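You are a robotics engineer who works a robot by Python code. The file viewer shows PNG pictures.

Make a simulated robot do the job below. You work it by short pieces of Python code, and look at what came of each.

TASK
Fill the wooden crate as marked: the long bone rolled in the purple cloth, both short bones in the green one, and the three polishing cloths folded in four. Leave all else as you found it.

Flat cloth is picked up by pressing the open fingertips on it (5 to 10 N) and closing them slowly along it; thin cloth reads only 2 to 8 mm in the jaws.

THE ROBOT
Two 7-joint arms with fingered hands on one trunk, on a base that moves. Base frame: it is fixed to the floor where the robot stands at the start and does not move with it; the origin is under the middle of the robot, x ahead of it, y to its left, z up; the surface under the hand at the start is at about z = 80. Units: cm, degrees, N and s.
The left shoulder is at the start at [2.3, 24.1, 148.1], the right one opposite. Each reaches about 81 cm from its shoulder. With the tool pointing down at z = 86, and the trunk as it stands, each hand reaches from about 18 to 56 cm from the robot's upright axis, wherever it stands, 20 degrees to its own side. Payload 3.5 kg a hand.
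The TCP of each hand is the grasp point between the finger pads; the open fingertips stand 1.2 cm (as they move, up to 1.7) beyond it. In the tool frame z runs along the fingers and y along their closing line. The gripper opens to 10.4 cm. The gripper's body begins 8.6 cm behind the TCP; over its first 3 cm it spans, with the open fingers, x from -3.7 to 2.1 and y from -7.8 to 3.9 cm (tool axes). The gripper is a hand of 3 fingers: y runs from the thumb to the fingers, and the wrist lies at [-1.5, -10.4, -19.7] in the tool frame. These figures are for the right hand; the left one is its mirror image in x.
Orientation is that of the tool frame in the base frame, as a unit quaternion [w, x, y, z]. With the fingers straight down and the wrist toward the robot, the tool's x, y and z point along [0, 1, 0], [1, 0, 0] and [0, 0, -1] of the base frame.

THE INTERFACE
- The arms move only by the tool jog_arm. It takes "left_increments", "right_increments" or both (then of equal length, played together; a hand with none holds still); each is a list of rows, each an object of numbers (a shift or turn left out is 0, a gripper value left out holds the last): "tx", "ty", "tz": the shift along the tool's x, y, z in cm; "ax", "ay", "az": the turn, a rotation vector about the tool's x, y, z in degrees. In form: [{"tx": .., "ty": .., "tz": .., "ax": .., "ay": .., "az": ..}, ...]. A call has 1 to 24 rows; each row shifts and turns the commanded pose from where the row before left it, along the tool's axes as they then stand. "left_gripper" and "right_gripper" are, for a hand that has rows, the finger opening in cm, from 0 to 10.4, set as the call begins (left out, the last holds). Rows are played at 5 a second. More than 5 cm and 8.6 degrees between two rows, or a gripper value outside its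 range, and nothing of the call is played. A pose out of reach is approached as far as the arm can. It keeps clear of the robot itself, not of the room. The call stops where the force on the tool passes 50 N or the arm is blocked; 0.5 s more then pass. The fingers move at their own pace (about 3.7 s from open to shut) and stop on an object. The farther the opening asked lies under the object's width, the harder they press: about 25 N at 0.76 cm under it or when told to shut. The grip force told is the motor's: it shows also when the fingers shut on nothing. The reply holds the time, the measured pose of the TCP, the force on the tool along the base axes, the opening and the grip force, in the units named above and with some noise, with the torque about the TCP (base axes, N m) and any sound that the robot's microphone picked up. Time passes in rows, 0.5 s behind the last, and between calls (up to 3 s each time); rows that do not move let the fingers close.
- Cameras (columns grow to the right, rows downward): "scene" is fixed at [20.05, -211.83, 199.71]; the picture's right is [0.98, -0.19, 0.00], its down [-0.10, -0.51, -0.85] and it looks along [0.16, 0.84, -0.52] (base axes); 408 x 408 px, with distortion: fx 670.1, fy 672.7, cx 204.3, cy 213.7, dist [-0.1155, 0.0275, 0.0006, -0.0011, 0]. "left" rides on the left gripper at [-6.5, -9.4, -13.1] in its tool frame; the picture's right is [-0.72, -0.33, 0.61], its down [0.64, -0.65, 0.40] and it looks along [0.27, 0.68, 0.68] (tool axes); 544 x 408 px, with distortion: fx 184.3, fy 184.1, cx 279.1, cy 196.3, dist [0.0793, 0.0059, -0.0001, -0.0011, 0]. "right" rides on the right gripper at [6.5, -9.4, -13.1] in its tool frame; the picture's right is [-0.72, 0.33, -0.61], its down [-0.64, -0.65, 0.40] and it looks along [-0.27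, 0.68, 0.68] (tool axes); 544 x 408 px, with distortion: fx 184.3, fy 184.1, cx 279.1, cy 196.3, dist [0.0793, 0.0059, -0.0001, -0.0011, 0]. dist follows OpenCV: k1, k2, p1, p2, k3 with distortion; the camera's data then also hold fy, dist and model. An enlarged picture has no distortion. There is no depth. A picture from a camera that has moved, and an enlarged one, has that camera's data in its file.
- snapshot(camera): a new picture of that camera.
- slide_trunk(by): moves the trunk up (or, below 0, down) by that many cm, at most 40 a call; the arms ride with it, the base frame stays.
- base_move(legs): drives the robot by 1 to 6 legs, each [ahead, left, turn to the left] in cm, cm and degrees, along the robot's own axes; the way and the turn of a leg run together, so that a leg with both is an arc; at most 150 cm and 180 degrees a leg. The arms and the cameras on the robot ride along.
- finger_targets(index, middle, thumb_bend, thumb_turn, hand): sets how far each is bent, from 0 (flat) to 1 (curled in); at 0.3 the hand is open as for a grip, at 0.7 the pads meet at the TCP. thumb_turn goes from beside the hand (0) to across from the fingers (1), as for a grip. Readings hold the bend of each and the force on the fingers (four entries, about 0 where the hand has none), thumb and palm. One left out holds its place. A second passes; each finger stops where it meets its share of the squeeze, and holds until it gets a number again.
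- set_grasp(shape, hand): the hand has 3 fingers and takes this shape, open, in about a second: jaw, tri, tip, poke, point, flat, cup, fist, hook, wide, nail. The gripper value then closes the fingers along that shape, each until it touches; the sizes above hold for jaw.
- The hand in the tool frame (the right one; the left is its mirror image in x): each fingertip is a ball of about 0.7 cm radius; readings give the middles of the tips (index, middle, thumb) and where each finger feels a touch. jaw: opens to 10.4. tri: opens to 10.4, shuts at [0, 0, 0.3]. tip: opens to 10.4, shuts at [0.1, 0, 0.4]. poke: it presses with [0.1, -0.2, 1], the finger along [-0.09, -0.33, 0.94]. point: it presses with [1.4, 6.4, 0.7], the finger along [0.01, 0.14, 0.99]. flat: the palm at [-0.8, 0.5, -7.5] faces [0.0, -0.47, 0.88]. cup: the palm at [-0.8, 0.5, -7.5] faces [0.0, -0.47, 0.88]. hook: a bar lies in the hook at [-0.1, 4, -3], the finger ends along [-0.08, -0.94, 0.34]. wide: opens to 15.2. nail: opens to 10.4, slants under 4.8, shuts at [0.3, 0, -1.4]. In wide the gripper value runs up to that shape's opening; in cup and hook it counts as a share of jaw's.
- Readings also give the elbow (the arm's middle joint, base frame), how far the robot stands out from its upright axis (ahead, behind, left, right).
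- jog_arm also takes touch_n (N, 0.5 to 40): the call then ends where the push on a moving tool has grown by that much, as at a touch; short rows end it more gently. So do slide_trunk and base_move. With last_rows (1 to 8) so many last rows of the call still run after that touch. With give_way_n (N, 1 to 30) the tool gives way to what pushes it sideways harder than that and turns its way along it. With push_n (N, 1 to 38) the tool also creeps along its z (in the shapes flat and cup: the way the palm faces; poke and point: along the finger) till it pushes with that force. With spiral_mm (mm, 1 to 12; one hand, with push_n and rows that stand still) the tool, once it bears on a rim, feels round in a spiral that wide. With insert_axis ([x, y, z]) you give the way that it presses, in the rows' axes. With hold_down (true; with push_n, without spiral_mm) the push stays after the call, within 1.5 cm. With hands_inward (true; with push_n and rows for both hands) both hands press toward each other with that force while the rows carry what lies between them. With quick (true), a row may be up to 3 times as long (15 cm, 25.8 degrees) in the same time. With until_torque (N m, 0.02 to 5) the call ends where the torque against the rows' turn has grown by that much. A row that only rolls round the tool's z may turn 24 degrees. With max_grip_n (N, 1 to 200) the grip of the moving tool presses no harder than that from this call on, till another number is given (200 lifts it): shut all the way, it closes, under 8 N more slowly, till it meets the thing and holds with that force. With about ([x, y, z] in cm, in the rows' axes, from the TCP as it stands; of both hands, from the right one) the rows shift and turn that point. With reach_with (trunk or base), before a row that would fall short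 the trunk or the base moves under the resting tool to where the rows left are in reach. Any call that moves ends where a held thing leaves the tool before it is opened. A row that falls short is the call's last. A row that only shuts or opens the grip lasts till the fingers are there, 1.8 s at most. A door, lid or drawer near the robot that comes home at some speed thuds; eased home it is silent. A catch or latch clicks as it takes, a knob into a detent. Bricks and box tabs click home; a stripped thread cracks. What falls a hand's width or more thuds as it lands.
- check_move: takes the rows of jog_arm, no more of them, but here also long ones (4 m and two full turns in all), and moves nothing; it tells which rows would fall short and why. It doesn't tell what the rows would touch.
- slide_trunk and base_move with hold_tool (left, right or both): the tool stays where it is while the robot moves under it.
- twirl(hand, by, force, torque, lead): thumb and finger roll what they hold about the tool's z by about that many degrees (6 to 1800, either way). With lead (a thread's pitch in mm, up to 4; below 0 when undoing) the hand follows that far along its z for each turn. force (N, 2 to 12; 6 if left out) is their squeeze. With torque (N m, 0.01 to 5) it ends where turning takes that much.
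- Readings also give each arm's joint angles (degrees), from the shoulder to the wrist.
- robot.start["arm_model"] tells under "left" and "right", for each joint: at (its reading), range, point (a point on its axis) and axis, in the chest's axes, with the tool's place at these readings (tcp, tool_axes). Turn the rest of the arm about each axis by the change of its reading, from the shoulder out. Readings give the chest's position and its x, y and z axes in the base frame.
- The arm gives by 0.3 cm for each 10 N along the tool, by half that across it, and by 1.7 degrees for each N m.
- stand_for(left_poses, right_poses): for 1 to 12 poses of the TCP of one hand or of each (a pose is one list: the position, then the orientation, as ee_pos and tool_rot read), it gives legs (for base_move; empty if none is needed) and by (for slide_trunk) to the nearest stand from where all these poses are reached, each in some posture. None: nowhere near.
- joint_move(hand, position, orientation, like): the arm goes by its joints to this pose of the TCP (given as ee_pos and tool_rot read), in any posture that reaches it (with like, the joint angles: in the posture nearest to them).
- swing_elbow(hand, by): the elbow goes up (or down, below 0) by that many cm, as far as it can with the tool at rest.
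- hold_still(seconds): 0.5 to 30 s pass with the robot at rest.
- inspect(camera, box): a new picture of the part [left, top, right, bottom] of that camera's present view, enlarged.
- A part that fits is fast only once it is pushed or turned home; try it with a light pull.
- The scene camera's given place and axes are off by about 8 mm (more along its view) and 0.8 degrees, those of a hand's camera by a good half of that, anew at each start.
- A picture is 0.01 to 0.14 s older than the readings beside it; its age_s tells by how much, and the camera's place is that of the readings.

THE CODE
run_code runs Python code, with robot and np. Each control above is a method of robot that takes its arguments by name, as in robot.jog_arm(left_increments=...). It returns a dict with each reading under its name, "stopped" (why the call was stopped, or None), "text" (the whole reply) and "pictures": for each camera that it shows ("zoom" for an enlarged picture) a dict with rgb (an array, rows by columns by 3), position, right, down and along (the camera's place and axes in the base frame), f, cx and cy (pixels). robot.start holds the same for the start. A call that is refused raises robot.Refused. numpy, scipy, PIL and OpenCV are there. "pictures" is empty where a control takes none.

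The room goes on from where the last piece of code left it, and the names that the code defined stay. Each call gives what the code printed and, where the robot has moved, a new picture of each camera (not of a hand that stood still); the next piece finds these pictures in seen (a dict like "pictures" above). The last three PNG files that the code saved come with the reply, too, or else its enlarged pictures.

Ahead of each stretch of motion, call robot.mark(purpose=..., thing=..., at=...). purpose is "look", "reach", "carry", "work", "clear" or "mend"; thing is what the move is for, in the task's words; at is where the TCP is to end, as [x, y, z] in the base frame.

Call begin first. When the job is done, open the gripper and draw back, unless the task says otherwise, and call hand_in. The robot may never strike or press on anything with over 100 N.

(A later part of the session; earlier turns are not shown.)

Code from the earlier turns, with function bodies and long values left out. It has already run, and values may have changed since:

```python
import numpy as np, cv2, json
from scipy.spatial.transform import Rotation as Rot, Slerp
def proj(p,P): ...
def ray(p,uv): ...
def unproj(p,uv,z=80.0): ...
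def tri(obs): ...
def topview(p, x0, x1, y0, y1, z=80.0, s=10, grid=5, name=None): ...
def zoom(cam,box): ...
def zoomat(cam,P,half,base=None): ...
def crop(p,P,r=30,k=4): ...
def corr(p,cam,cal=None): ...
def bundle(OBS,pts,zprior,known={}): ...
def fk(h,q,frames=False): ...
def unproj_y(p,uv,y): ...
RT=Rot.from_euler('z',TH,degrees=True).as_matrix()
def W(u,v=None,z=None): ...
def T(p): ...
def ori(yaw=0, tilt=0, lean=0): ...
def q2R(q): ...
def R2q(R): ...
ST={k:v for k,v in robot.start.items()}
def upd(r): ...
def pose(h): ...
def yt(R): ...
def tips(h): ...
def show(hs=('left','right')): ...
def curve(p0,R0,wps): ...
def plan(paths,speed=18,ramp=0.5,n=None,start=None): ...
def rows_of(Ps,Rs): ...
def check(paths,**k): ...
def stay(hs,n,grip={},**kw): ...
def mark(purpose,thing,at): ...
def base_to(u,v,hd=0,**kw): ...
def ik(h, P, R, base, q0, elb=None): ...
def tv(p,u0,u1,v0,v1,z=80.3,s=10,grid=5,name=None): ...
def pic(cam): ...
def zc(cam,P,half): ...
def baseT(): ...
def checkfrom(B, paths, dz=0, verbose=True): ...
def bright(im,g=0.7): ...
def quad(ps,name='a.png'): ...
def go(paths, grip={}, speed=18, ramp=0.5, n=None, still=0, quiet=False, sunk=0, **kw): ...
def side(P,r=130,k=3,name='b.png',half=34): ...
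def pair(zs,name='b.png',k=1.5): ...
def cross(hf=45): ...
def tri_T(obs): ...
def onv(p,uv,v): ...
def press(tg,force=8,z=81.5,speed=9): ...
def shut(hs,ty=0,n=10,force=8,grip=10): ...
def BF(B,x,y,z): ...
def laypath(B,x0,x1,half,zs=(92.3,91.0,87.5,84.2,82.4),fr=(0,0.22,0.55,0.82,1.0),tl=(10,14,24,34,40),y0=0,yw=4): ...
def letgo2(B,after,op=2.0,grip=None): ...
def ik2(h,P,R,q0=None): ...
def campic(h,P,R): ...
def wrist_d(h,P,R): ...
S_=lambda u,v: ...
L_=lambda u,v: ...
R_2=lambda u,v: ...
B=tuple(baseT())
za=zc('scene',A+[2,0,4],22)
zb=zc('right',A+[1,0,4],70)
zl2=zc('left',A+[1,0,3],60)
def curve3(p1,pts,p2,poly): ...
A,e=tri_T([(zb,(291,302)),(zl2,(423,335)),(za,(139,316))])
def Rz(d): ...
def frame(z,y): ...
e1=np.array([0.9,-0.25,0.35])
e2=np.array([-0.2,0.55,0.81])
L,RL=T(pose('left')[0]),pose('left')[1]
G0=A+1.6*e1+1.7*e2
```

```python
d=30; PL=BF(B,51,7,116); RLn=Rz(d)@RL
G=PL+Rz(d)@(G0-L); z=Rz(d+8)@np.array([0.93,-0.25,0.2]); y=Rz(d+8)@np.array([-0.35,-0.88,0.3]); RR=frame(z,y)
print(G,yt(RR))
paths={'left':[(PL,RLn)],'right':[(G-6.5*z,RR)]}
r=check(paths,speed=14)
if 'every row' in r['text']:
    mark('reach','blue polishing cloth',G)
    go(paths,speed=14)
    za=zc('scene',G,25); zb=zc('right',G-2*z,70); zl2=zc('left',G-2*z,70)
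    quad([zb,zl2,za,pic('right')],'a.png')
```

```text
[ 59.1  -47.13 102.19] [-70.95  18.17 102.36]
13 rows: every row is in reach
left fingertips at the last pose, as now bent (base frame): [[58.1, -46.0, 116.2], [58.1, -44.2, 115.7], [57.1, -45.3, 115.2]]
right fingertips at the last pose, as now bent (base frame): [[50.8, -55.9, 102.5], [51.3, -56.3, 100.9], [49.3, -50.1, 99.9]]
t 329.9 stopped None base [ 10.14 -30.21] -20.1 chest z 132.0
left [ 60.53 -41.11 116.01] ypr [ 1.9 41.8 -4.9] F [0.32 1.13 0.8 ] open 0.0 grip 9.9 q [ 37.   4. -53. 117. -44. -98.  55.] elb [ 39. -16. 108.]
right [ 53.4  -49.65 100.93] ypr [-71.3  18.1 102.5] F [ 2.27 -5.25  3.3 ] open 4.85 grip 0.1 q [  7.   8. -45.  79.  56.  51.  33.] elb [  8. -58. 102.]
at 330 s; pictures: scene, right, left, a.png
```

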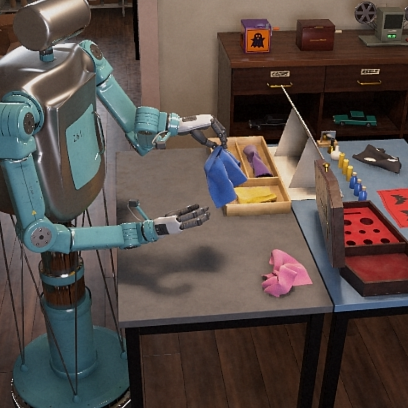

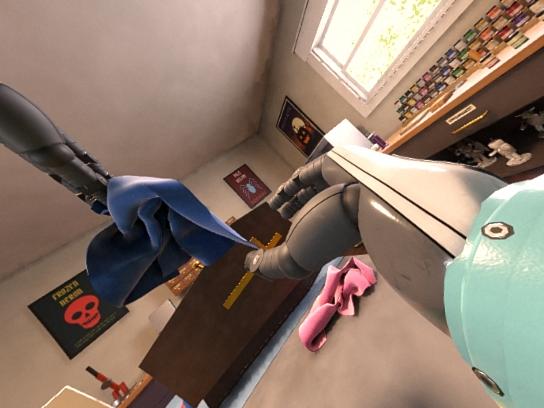

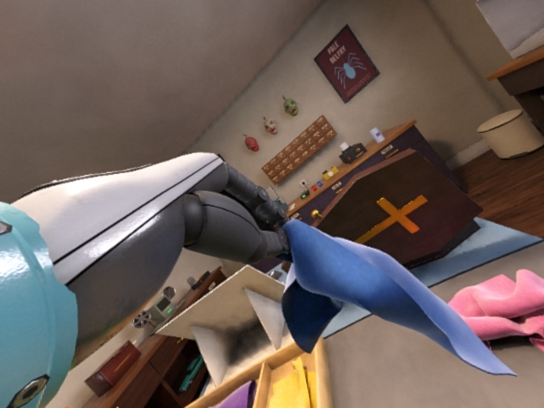

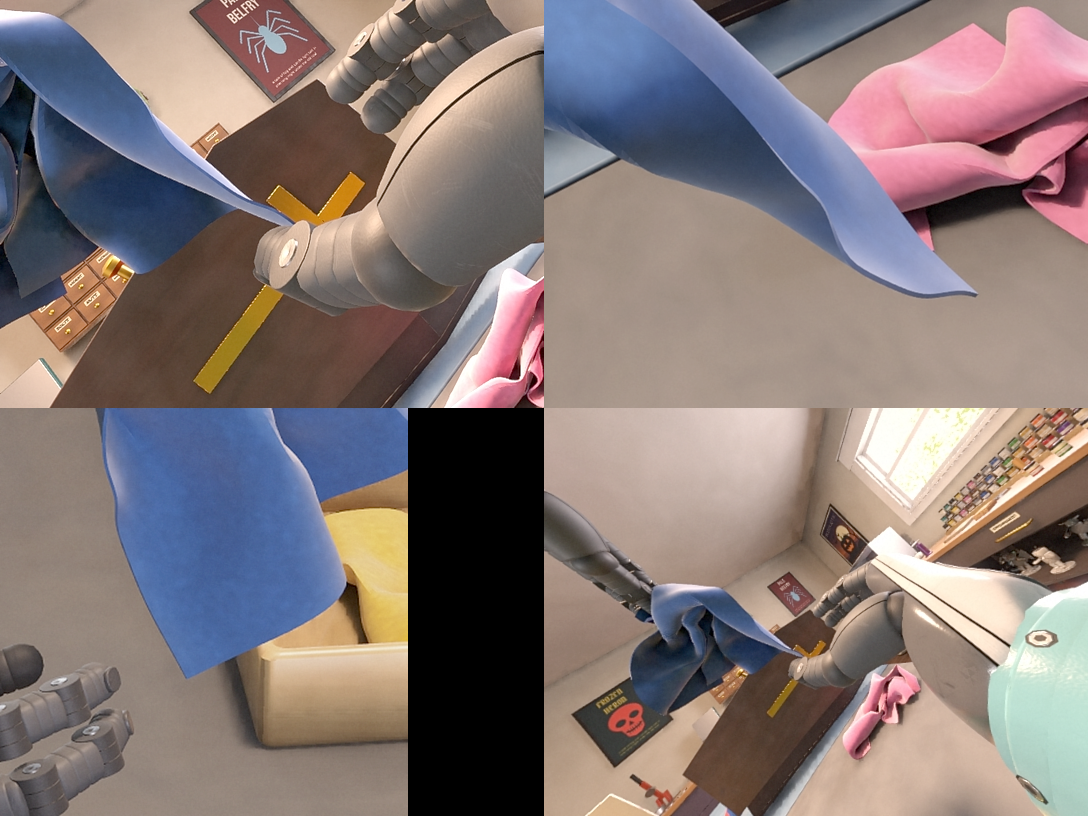

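```python
def intool(h,P):
    p,R=pose(h); return ((W(P)-p)@R).round(2)
A,e=tri_T([(zl2,(432,294)),(za,(186,270))]); print(A,e,intool('right',A))
poly=[(432,294),(410,293),(375,297),(335,284),(297,250),(278,208),(245,178),(205,125)]
E2=curve3(za,[(160,212),(140,170),(120,120)],zl2,poly)
print([intool('right',p).tolist() for p in E2])
E1=curve3(za,[(230,250),(280,226),(320,207)],zl2,[(432,294),(400,262),(375,232),(355,208)])
print([intool('right',p).tolist() for p in E1])
print(proj(zb,W(A)), ST['right_fingertips'])
```

```text
[ 58.27 -48.13 100.22] [array([-4.5, -3.9]), array([-1.8,  1.3])] [-1.8  -0.1   4.82]
(160, 212) [ 57.57 -46.81 101.9 ] 0.5
(140, 170) [ 56.89 -46.51 103.46] 0.3
(120, 120) [ 56.18 -46.44 105.47] 0.5
[[0.25, -0.98, 5.03], [1.98, -0.97, 4.86], [4.07, -0.62, 4.65]]
(230, 250) [ 59.88 -48.1  100.97] 0.6
(280, 226) [ 61.   -47.91 101.04] 104.1
(320, 207) [ 61.88 -47.77 101.1 ] 183.4
[[-1.58, 0.59, 6.44], [-1.81, 0.79, 7.54], [-2.0, 0.95, 8.4]]
[297.98 239.01] [[0.63, 3.17, 0.36], [-1.02, 3.13, 0.45], [0.06, -3.3, 0.3]]
at 330 s; pictures: none, as the robot has not moved
```

```python
p,R=pose('right'); G=T(p+R@[0.2,-0.35,6.3])
mark('reach','blue polishing cloth',G)
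go({'right':[(G,None)]},grip={'right':2.8},speed=9,quiet=True)
stay(['right'],5,{'right':0},max_grip_n=10)
def gaps(h):
    f=np.array(ST[h+'_fingertips']); print(h,'gaps',(f[:2,1]-f[2,1]).round(2),'grip',ST[h+'_grasp_force'])
gaps('right')
quad([zc('right',G,60),zc('left',G,50),zc('scene',G,22),zc('right',L-[0,0,5],110)],'a.png')
```

```text
t 334.4 stopped None base [ 10.14 -30.21] -20.1 chest z 132.0
right [ 58.9  -46.83 102.23] ypr [-71.2  18.1 102.2] F [ 1.72 -4.49  3.9 ] open 0.0 grip 9.8 q [ 14.   0. -45.  69.  56.  50.  32.] elb [ 14. -55. 103.]
right gaps [1.08 1.03] grip 9.8
at 334 s; pictures: scene, right, a.png
```

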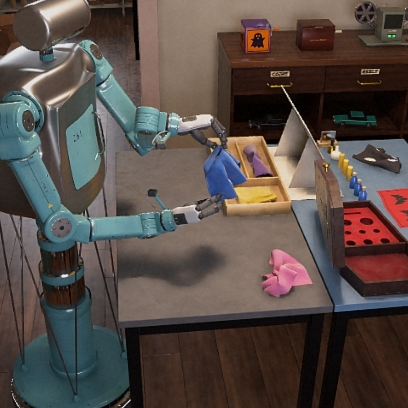

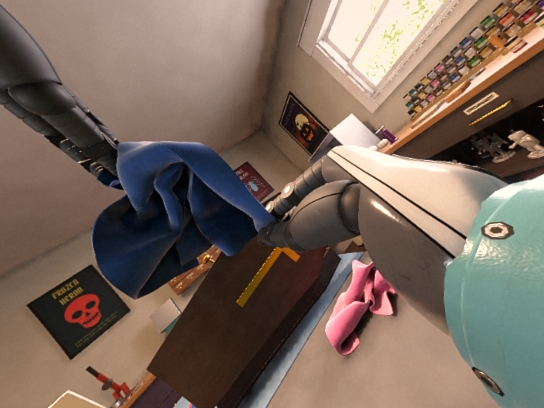

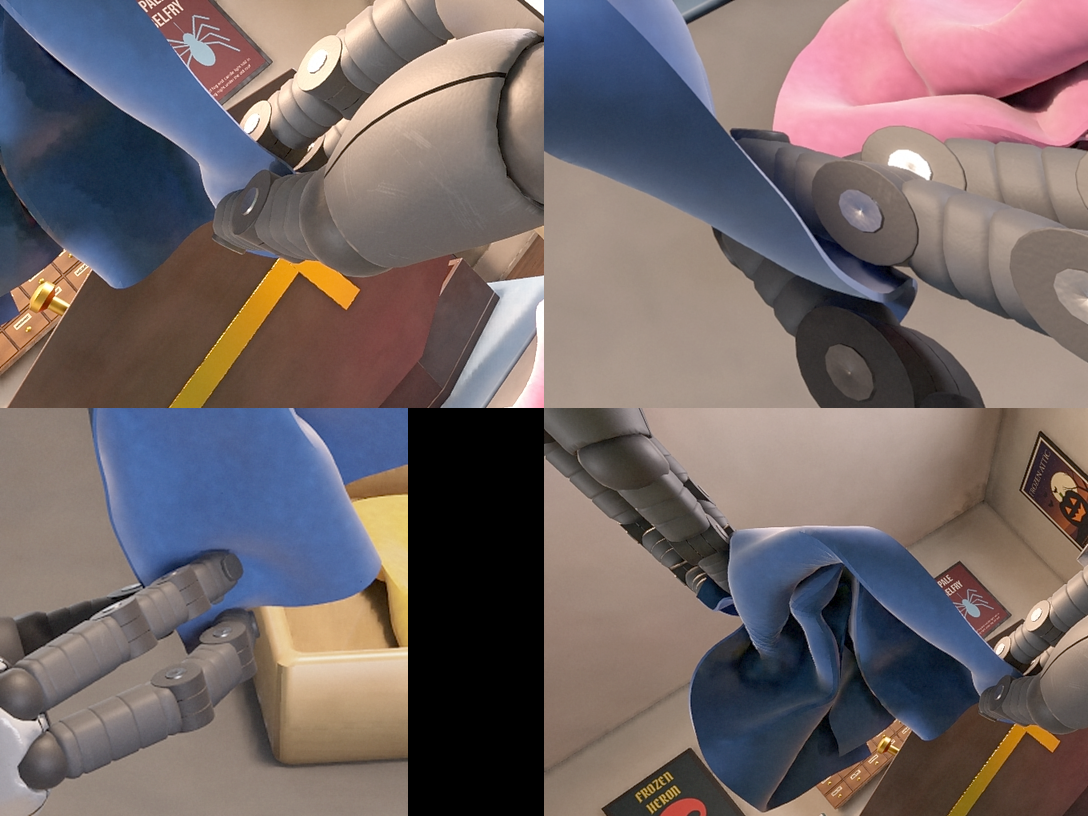

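```python
hd=B[2]
p1={'right':[(BF(B,50,-5,111),ori(hd-12,25,50))],'left':[(BF(B,51,11,110),ori(hd+18,32,-30))]}
p2={'right':[(BF(B,49,-5,117),ori(hd+8,42,0))],'left':[(BF(B,43,19,98),ori(hd+15,15,-55))]}
t=checkfrom(B,{h:p1[h]+p2[h] for h in p1})
if 'every row' in t:
    mark('work','blue polishing cloth',p2['right'][0][0])
    go(p1,speed=14,quiet=True)
    go(p2,grip={'left':5.0},speed=12,still=2)
    gaps('right')
    Rp=T(pose('right')[0]); C=Rp-[0,0,15]
    zs=zc('scene',C,55); zl=zc('left',C,130); zr=zc('right',Rp-[0,0,8],130)
    quad([zl,zr,zs],'a.png')
```

```text
(np.float64(10.141777692850017), np.float64(-30.206125955322538), np.float64(-20.1)) right hand would fall short: row 2 (row 2: joint 5 at its end (1 is at the shoulder); short by 5.1 cm and 38.0 degrees; the last pose is in reach with the trunk moved by 5.0 cm; with reach_with the robot looks for a place from which the rows are in reach)
at 334 s; pictures: scene
```

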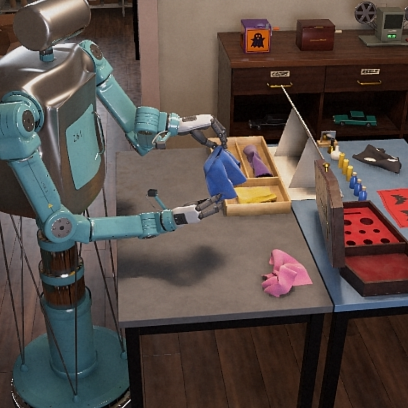

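```python
print([ (j['range']) for j in robot.start['arm_model']['right']['joints']] if 'joints' in robot.start['arm_model']['right'] else robot.start['arm_model']['right'])
for x,y_,z_ in ((49,-5,116),(49,-8,114),(46,-8,114),(52,-8,114)):
  for yw,tl,ln in ((8,42,0),(0,42,10),(8,42,20),(15,30,15),(0,30,15)):
    p2['right']=[(BF(B,x,y_,z_),ori(hd+yw,tl,ln))]
    t=checkfrom(B,{h:p1[h]+p2[h] for h in p1},verbose=False); print(x,y_,z_,yw,tl,ln,t[:130])
```

```text
{'at': [-35.06, 35.21, -3.03, 105.99, 13.77, -30.98, 22.8], 'range': [[-66.0, 170.0], [-23.0, 147.0], [-147.0, 147.0], [2.0, 144.0], [-164.0, 164.0], [-115.0, 115.0], [-172.0, 172.0]], 'point': [[2.0, -17.35, 0.0], [2.0, -24.05, 0.0], [-2.25, -29.27, -6.05], [-9.86, -41.32, -21.89], [-2.52, -41.09, -27.7], [14.48, -37.3, -35.1], [17.83, -37.3, -39.47]], 'axis': [[0.0, -1.0, 0.0], [-0.8185, 0.0, 0.5745], [-0.4694, -0.5765, -0.6688], [0.3739, -0.8159, 0.4409], [0.8982, 0.2003, -0.3912], [0.3082, -0.9216, 0.236], [0.6088, 0.0005, -0.7933]], 'slides': [False, False, False, False, False, False, False], 'tcp': [25.1, -35.78, -54.74], 'tool_axes': [[-0.0009, 1.0, 0.0], [1.0, 0.0009, 0.0088], [0.0088, 0.0, -1.0]]}
49 -5 116 8 42 0 right hand would fall short: row 2 (row 2: joint 5 at its end (1 is at the shoulder); short by 4.2 cm and 37.0 degrees; the last p
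49 -5 116 0 42 10 right hand would fall short: row 2 (row 2: joint 5 at its end (1 is at the shoulder); short by 4.2 cm and 31.0 degrees; the last p
49 -5 116 8 42 20 right hand would fall short: row 2 (row 2: joint 5 at its end (1 is at the shoulder); short by 1.3 cm and 7.0 degrees; another pos
49 -5 116 15 30 15 right hand would fall short: row 2 (row 2: joint 3, 5 at its end (1 is at the shoulder); short by 3.2 cm and 20.0 degrees; another
49 -5 116 0 30 15 right hand would fall short: row 2 (row 2: joint 5 at its end (1 is at the shoulder); short by 4.3 cm and 27.0 degrees; the last p
49 -8 114 8 42 0 right hand would fall short: row 2 (row 2: joint 5 at its end (1 is at the shoulder); short by 3.5 cm and 36.0 degrees; another po
49 -8 114 0 42 10 right hand would fall short: row 2 (row 2: joint 5 at its end (1 is at the shoulder); short by 3.0 cm and 27.0 degrees; another po
49 -8 114 8 42 20 every row is in reach
49 -8 114 15 30 15 right hand would fall short: row 2 (row 2: joint 3, 5 at its end (1 is at the shoulder); short by 1.8 cm and 14.0 degrees; another
49 -8 114 0 30 15 right hand would fall short: row 2 (row 2: joint 5 at its end (1 is at the shoulder); short by 3.6 cm and 26.0 degrees; another po
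46 -8 114 8 42 0 right hand would fall short: row 2 (row 2: joint 5 at its end (1 is at the shoulder); short by 4.7 cm and 36.0 degrees; another po
46 -8 114 0 42 10 right hand would fall short: row 2 (row 2: joint 5 at its end (1 is at the shoulder); short by 4.3 cm and 28.0 degrees; another po
46 -8 114 8 42 20 every row is in reach
46 -8 114 15 30 15 right hand would fall short: row 2 (row 2: joint 3, 5 at its end (1 is at the shoulder); short by 2.4 cm and 14.0 degrees; another
46 -8 114 0 30 15 right hand would fall short: row 2 (row 2: joint 5 at its end (1 is at the shoulder); short by 4.8 cm and 26.0 degrees; another po
52 -8 114 8 42 0 right hand would fall short: row 2 (row 2: joint 5 at its end (1 is at the shoulder); short by 3.6 cm and 34.0 degrees; another po
52 -8 114 0 42 10 right hand would fall short: row 2 (row 2: joint 5 at its end (1 is at the shoulder); short by 3.3 cm and 27.0 degrees; another po
52 -8 114 8 42 20 every row is in reach
52 -8 114 15 30 15 right hand would fall short: row 2 (row 2: joint 3, 5 at its end (1 is at the shoulder); short by 1.6 cm and 11.0 degrees; another
52 -8 114 0 30 15 right hand would fall short: row 2 (row 2: joint 5 at its end (1 is at the shoulder); short by 3.9 cm and 26.0 degrees; another po
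at 334 s; pictures: scene
```

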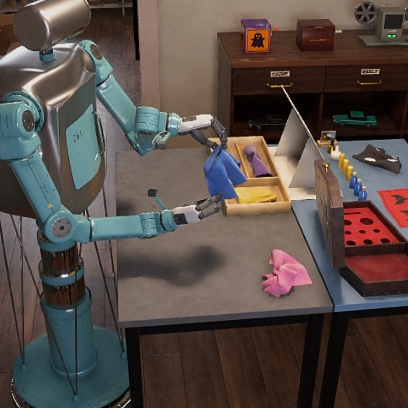

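```python
def fkT(h,q):
    c=np.array(ST['chest position']);Rc=np.array(ST['chest axes']).T; p,Tm=fk(h,q); return T(c+Rc@p),Rc@Tm
def jpath(h,q0,q1,n=6):
    return [fkT(h,np.array(q0)+(np.array(q1)-q0)*s) for s in np.linspace(0,1,n+1)[1:]]
q0=np.array(ST['right_joint angles'])
PR,RR2=BF(B,49,-6,116),ori(hd+8,42,5)
q1,e=ik2('right',PR,RR2,[34,21,-50,133,16,-77,50]); print(q1.round(),e)
q1b,e=ik2('right',PR,RR2,[34,21,-50,133,-16,-77,50]); print(q1b.round(),e)
for P_,R_ in jpath('right',q0,q1,8): print(P_.round(1),yt(R_).round(0))
print(ik2('right',*p1['right'][0]))
```

```text
[ 35.  24. -49. 132. -14. -75.  52.] 0.000772208197496944
[ 34.  23. -48. 132. -14. -75.  51.] 0.00010763133763962791
[ 60.  -42.  106.1] [-56.  27.  99.]
[ 59.8 -38.1 108.3] [-41.  34.  89.]
[ 59.  -36.  109.1] [-25.  39.  73.]
[ 58.2 -36.  109.1] [-12.  41.  55.]
[ 57.7 -38.1 109.3] [-3. 40. 38.]
[ 57.2 -42.  110.4] [-1. 39. 23.]
[ 56.2 -47.1 112.6] [-4. 40. 12.]
[ 54.1 -52.7 116. ] [-12.  42.   5.]
(array([ 11.28,   9.37, -19.3 , 122.75,  14.27, -48.77,  45.32]), np.float64(0.0032612994142474103))
at 334 s; pictures: none, as the robot has not moved
```

```python
qm,e=ik2('right',BF(B,50,-6,110),ori(hd-8,28,45),[11,15,-30,120,10,-48,45]); print(qm.round(),e)
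w1=jpath('right',q0,qm,5); w1[-1]=(BF(B,50,-6,110),ori(hd-8,28,45))
for P_,R_ in w1: print(P_.round(1),yt(R_).round(0))
p1={'right':w1,'left':[(BF(B,52,14,114),ori(hd+20,38,-15)),(BF(B,51,12,110),ori(hd+18,32,-30))]}
pl_=plan(p1,speed=14)
print([round(np.linalg.norm(a-b),1) for a,b in zip(pl_['left'][0],pl_['right'][0])])
check(p1,speed=14)
t=checkfrom(B,{'right':w1+[(PR,RR2)]})
```

```text
[ 13.  17. -23. 122.  14. -46.  48.] 0.0001540020875975258
[ 59.9 -44.7 105.6] [-58.  23.  98.]
[ 59.7 -43.9 107.9] [-45.  28.  88.]
[ 58.8 -44.8 108.9] [-35.  30.  75.]
[ 57.3 -47.9 109.3] [-29.  30.  59.]
[ 55. -53. 110.] [-28.  28.  45.]
[np.float64(15.0), np.float64(14.8), np.float64(14.1), np.float64(13.2), np.float64(12.6), np.float64(12.3), np.float64(11.9), np.float64(11.6), np.float64(11.4), np.float64(11.5), np.float64(11.8), np.float64(12.5), np.float64(13.5), np.float64(14.5), np.float64(15.6), np.float64(16.9), np.float64(17.7), np.float64(18.0)]
17 rows: every row is in reach
left fingertips at the last pose, as now bent (base frame): [[59.9, -41.7, 110.3], [60.2, -40.2, 109.3], [58.9, -40.9, 109.3]]
right fingertips at the last pose, as now bent (base frame): [[51.8, -56.1, 110.4], [51.6, -57.6, 109.2], [50.9, -56.3, 109.4]]
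(np.float64(10.141777692850017), np.float64(-30.206125955322538), np.float64(-20.1)) every row is in reach
at 334 s; pictures: scene
```

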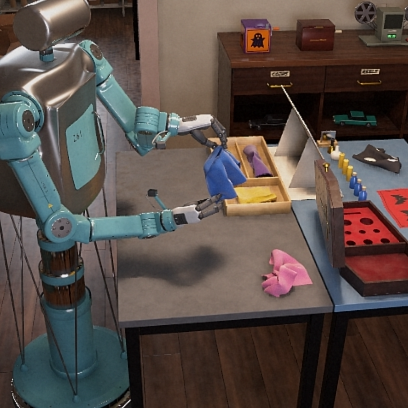

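```python
def body(h,p,R):
    s=1 if h=='right' else -1
    pts=[([0,0,0],1.5),([0,2.5,-5],2.5),([0,-2.5,-5],2),([-0.5*s,-1,-10],4),([-1*s,-5,-14],4),([-1.5*s,-10.4,-19.7],5),([6.5*s,-9.4,-13.1],2.5),([4*s,-9.4,-15],2.5)]
    return [(p+R@np.array(a,float),r) for a,r in pts]
def clear2(pl_):
    out=[]
    for pa,Ra,pb,Rb in zip(pl_['left'][0],pl_['left'][1],pl_['right'][0],pl_['right'][1]):
        out.append(round(float(min(np.linalg.norm(a-b)-r-s for a,r in body('left',pa,Ra) for b,s in body('right',pb,Rb))),1))
    return out
p1={'right':w1,'left':[(BF(B,52,13,116),ori(hd+15,38,-12)),(BF(B,51,8.5,112.5),ori(hd+12,32,-28))]}
pl_=plan(p1,speed=14)
print([round(float(np.linalg.norm(a-b)),1) for a,b in zip(pl_['left'][0],pl_['right'][0])]); print(clear2(pl_))
r=check(p1,speed=14)
```

```text
[15.0, 14.8, 14.3, 13.5, 13.0, 12.6, 12.3, 12.0, 11.8, 11.9, 12.0, 12.3, 12.8, 13.2, 13.8, 14.3, 14.6, 14.7]
[12.0, 11.8, 11.3, 10.5, 10.0, 9.5, 9.2, 9.0, 8.8, 8.9, 9.0, 9.0, 9.3, 9.4, 9.3, 9.3, 9.4, 9.4]
17 rows: every row is in reach
left fingertips at the last pose, as now bent (base frame): [[58.4, -44.9, 112.8], [58.8, -43.4, 111.8], [57.5, -44.0, 111.8]]
right fingertips at the last pose, as now bent (base frame): [[51.8, -56.1, 110.4], [51.6, -57.6, 109.2], [50.9, -56.3, 109.4]]
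at 334 s; pictures: scene
```

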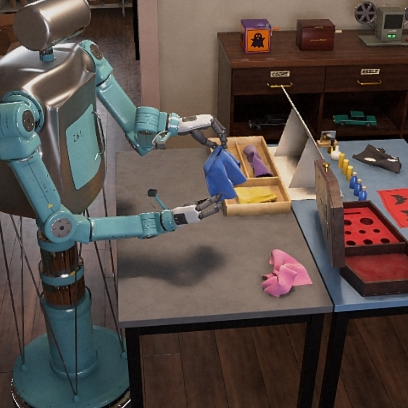

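```python
p2={'right':[(PR,RR2)],'left':[(BF(B,43,19,98),ori(hd+15,15,-55))]}
mark('work','blue polishing cloth',PR)
go(p1,speed=16,quiet=True); print(np.round(ST['right_joint angles']))
r=check(p2,speed=14)
if 'every row' in r['text']:
    go(p2,grip={'left':5.0},speed=14,still=2)
    gaps('right')
    Rp=T(pose('right')[0]); C=Rp-[0,0,15]
    zs=zc('scene',C,55); zl=zc('left',C,130); zr=zc('right',Rp-[0,0,8],130)
    quad([zl,zr,zs],'a.png')
```

```text
[ 10.  11. -18. 122.  18. -47.  38.]
10 rows: every row is in reach
left fingertips at the last pose, as now bent (base frame): [[55.4, -31.9, 98.5], [55.5, -30.9, 96.9], [54.2, -31.3, 97.6]]
right fingertips at the last pose, as now bent (base frame): [[51.0, -55.6, 116.0], [50.5, -57.5, 115.9], [50.1, -56.2, 115.3]]
t 340.3 stopped None base [ 10.14 -30.21] -20.1 chest z 132.0
right [ 54.13 -52.69 116.02] ypr [-12.2  41.9   5.3] F [ 1.77 -0.88  1.5 ] open 0.0 grip 9.6 q [ 25.  14. -38. 132. -15. -71.  37.] elb [ 16. -64. 105.]
left [ 57.09 -27.1   98.01] ypr [ -5.1  15.1 -55.1] F [1.11 5.59 3.2 ] open 4.97 grip 0.0 q [ -9.  47. -20. 116.  16. -11.  78.] elb [ 28.  12. 110.]
right gaps [0.96 0.91] grip 9.6
at 340 s; pictures: scene, right, left, a.png
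```

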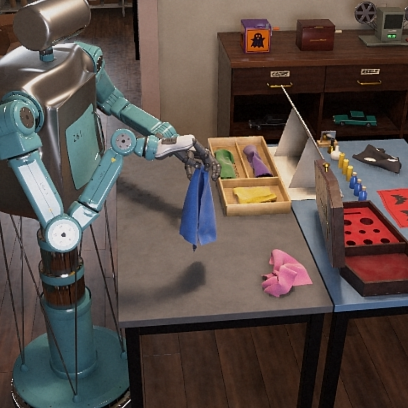

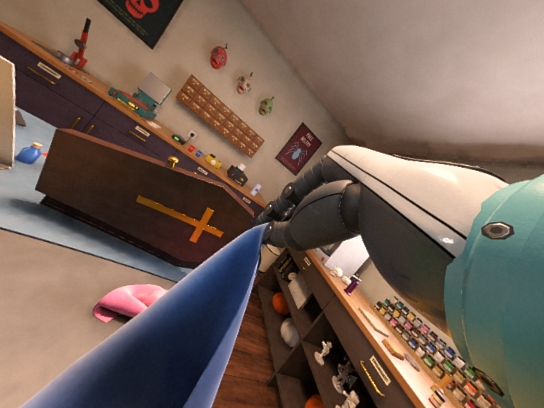

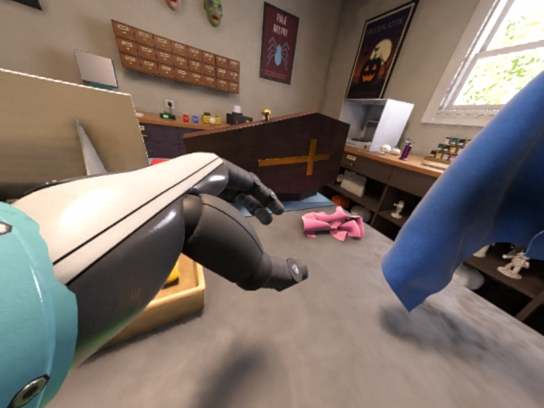

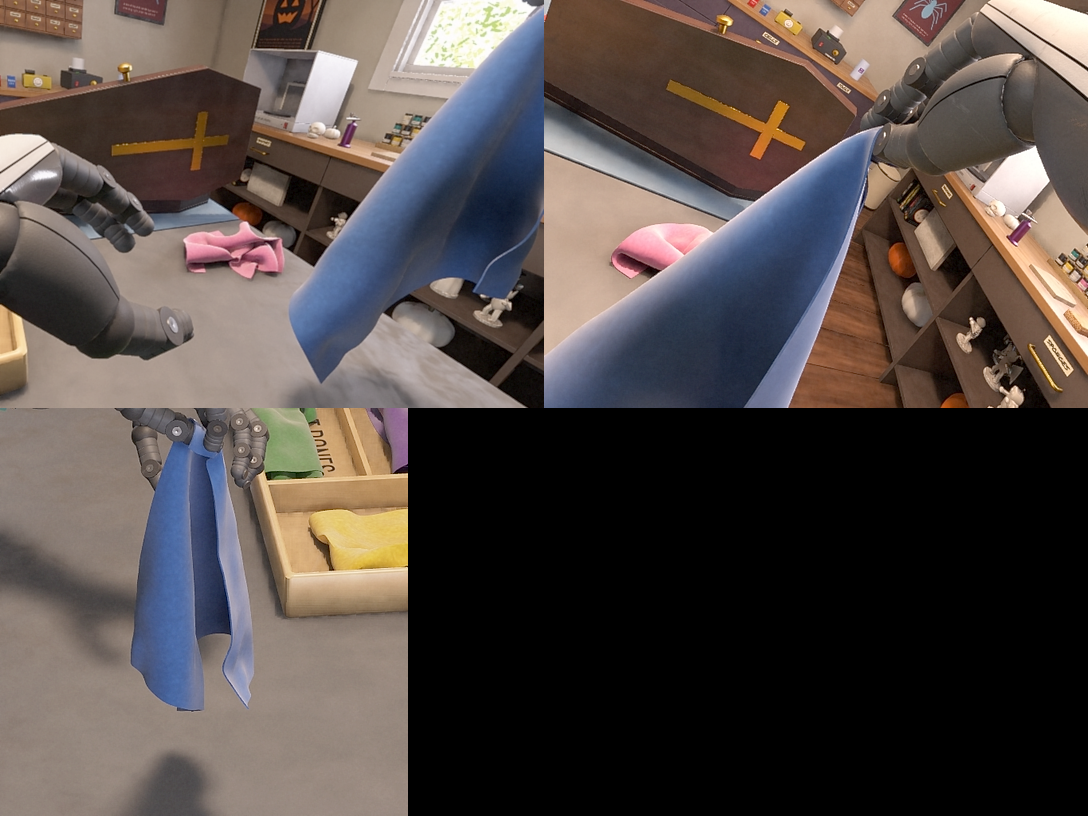

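```python
Cc=Rp+[0,-1,-22]
zs=zc('scene',Cc,28); zl=zc('left',Cc,70); zs2=zc('scene',Rp-[0,0,5],22); zr=zc('right',Rp-[0,0,3],80)
pair([zs,zl],'a.png',2); pair([zs2,zr],'b.png',2)
```

```text
at 344 s; pictures: a.png, b.png
```

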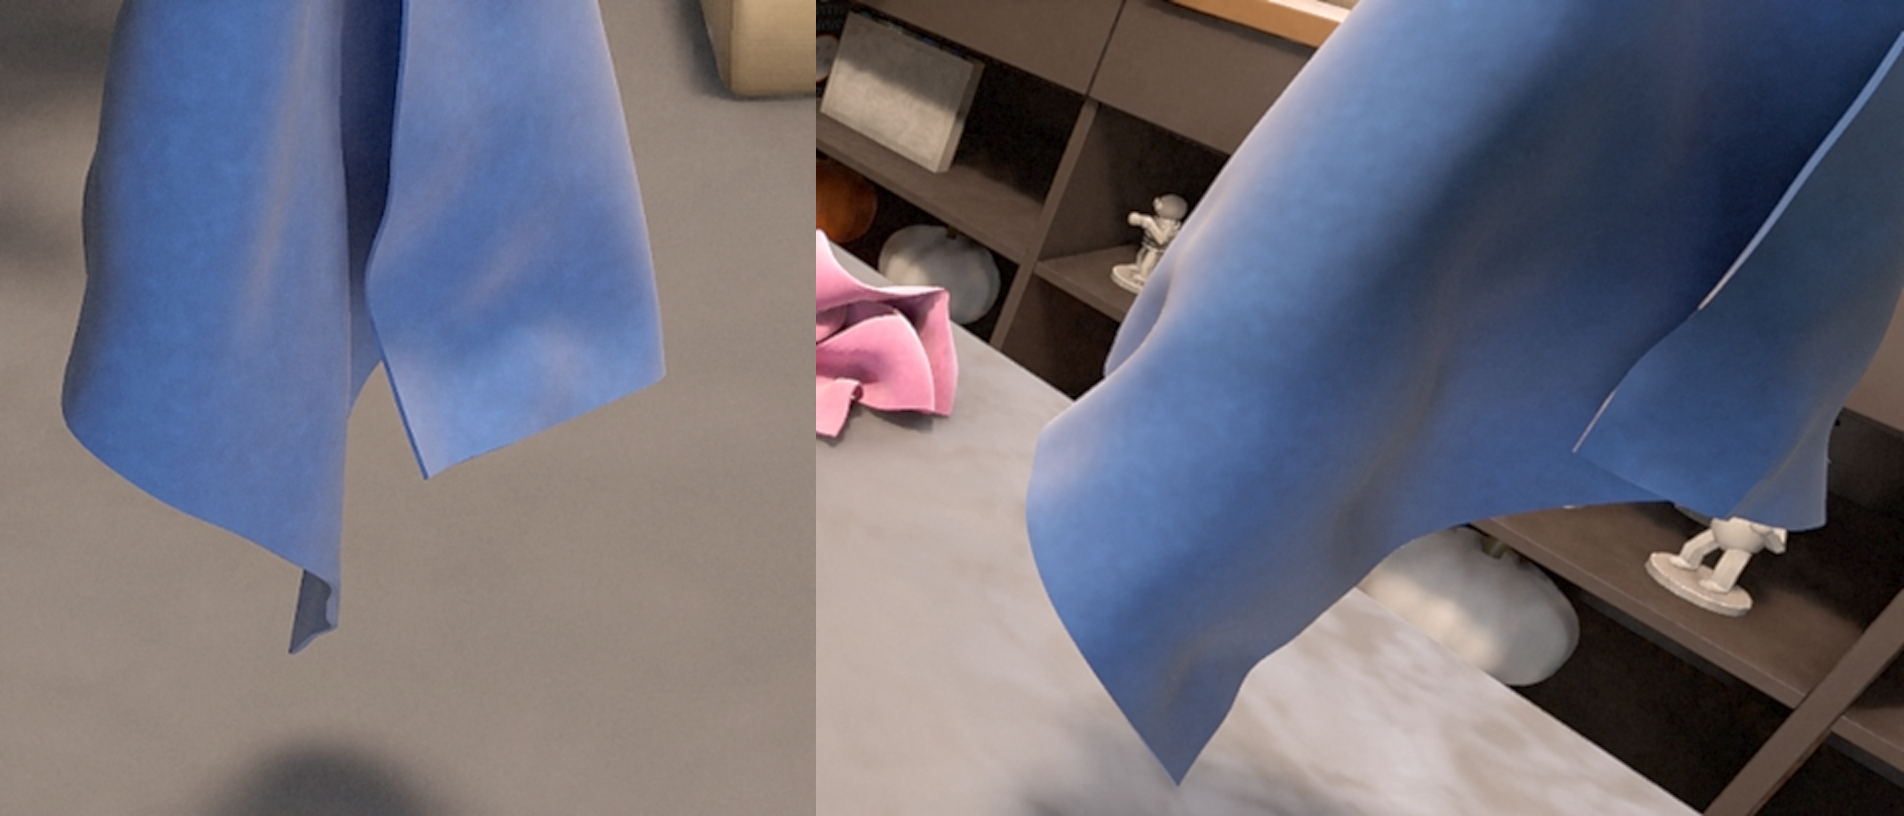

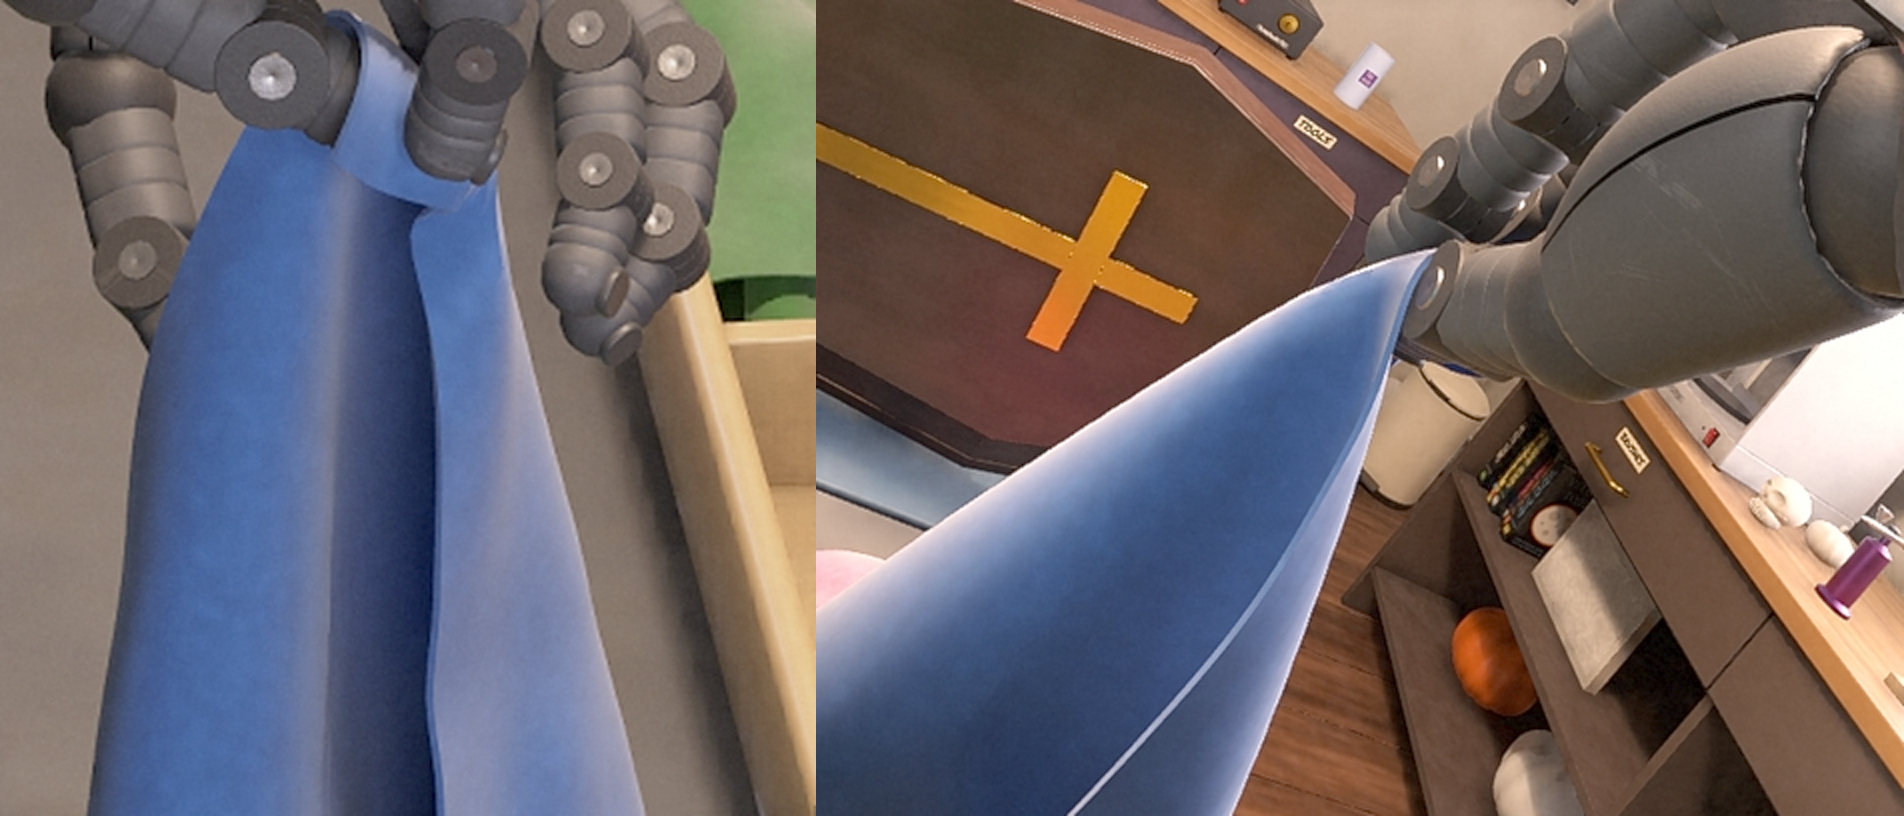

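```python
D_,e=tri_T([(zs,(291/2,653/2)),(zl,((1179-816)/2,786/2))]); print('lowest',D_,e,np.linalg.norm(D_-Rp))
pr=pic('right'); pl=pic('left')
zr=zc('right',Rp+[-3,0,-18],70); zl=zc('left',Rp+[-3,-1,-14],75)
pair([zr,zl],'a.png',1.7); pair([pr,pl],'b.png',1.7)
```

```text
lowest [ 52.49 -47.84  84.34] [array([ 2.9, -1. ]), array([2. , 2.1])] 32.09339722007673
at 347 s; pictures: a.png, b.png
```

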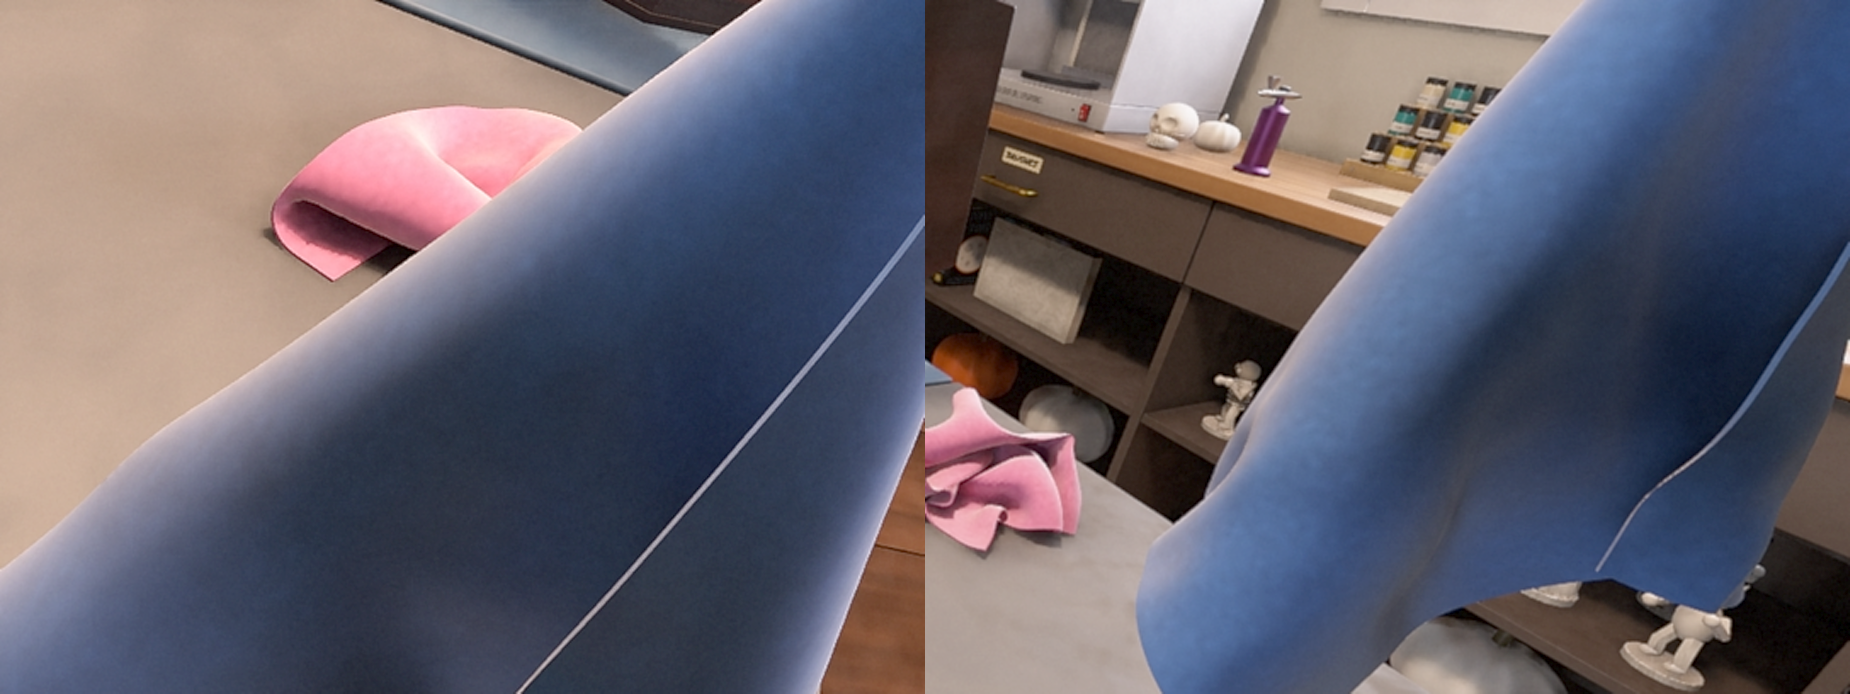

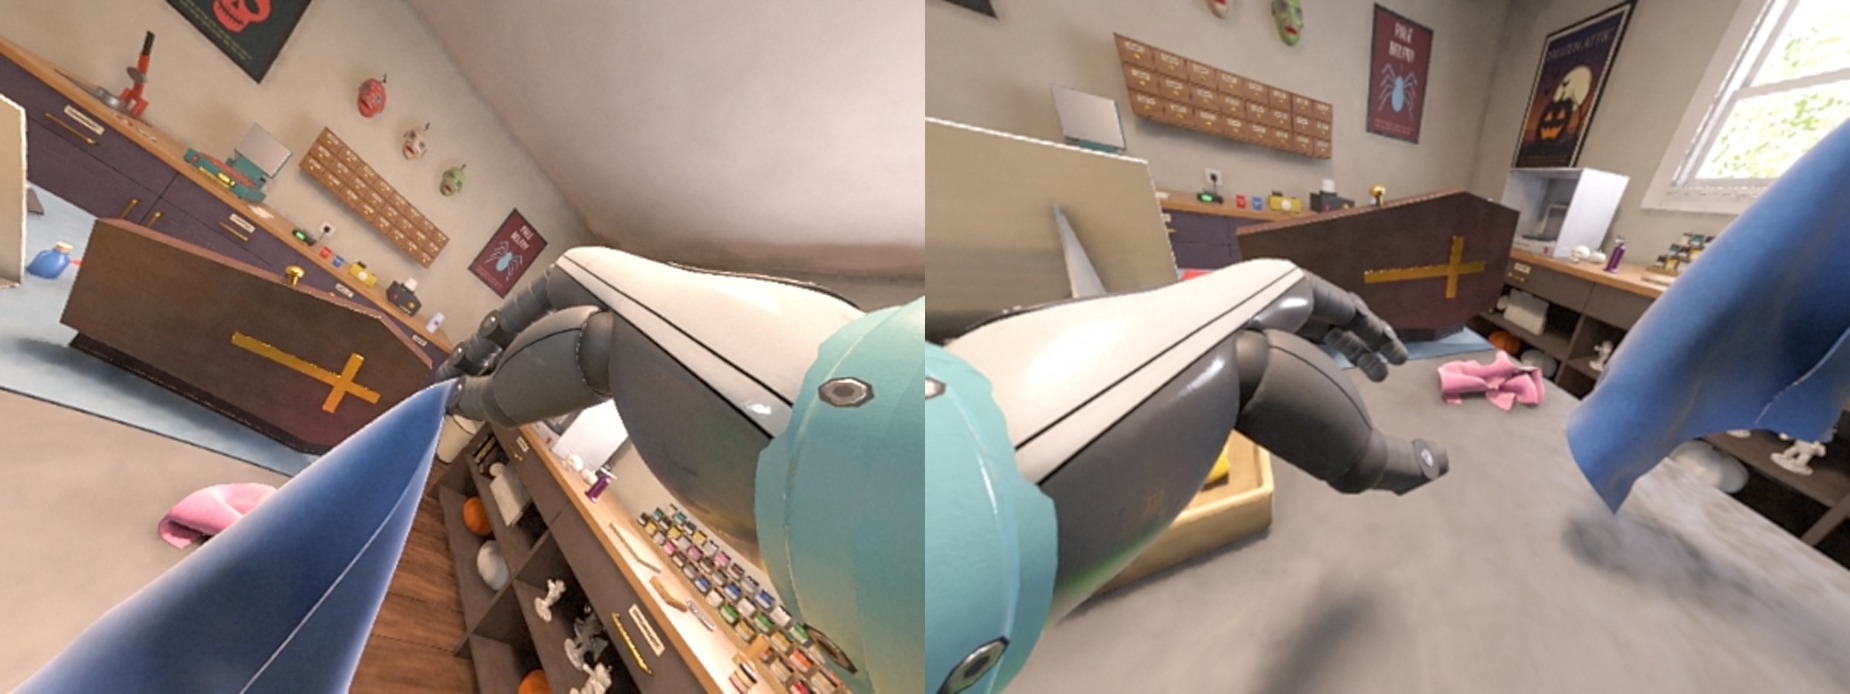

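```python
polyL=[((x-925)/1.7,y/1.7) for x,y in [(1849,245),(1790,345),(1728,425),(1690,462),(1645,497),(1597,571)]]
polyR=[(x/1.7,y/1.7) for x,y in [(922,220),(800,380),(660,540),(520,692),(380,835)]]
E=curve3(zl,polyL,zr,polyR)
print([round(float(np.linalg.norm(p-Rp)),1) for p in E])
```

```text
(543.5294117647059, 144.11764705882354) [ 49.66 -50.97 105.57] 0.3
(508.8235294117647, 202.94117647058823) [ 49.45 -50.64 103.23] 0.3
(472.3529411764706, 250.0) [ 49.48 -50.44 101.12] 0.1
(450.0, 271.7647058823529) [ 49.73 -50.59  99.97] 11.8
(423.5294117647059, 292.3529411764706) [ 50.21 -50.96  98.7 ] 32.6
(395.29411764705884, 335.88235294117646) [ 50.74 -51.55  96.44] 105.1
[11.5, 13.8, 15.8, 16.8, 17.8, 19.9]
at 347 s; pictures: none, as the robot has not moved
```

```python
RLg=ori(18,0,-92); zt=T(RLg[:,2]); G=np.array([50.6,-52.5,97.8])
paths={'left':[(G-10*zt+[-1,0,0],RLg)]}
r=check(paths,speed=14); print(ik2('left',G,RLg))
zl_old=zl
if 'every row' in r['text']:
    mark('reach','blue polishing cloth',G)
    go(paths,grip={'left':3.2},speed=14)
    zl=zc('left',G,80); zs=zc('scene',G-[0,0,2],28); zr=zc('right',Rp+[-3,0,-18],70)
    pair([zs,zl],'a.png',2)
```

```text
12 rows: every row is in reach
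left fingertips at the last pose, as now bent (base frame): [[46.5, -45.8, 98.0], [46.5, -45.8, 96.3], [40.2, -47.3, 97.5]]
(array([ -8.13, -18.63, -21.31,  82.08,  11.28,  15.26,  58.91]), np.float64(0.0018198564813189642))
t 352.4 stopped None base [ 10.14 -30.21] -20.1 chest z 132.05
left [ 46.46 -43.01  97.43] ypr [ 18.   -0.  -92.1] F [1.61 8.53 5.3 ] open 3.08 grip 0.0 q [-14.   9. -38.  99.  64.  27.  25.] elb [ 17.  -4. 102.]
at 352 s; pictures: scene, left, a.png
```

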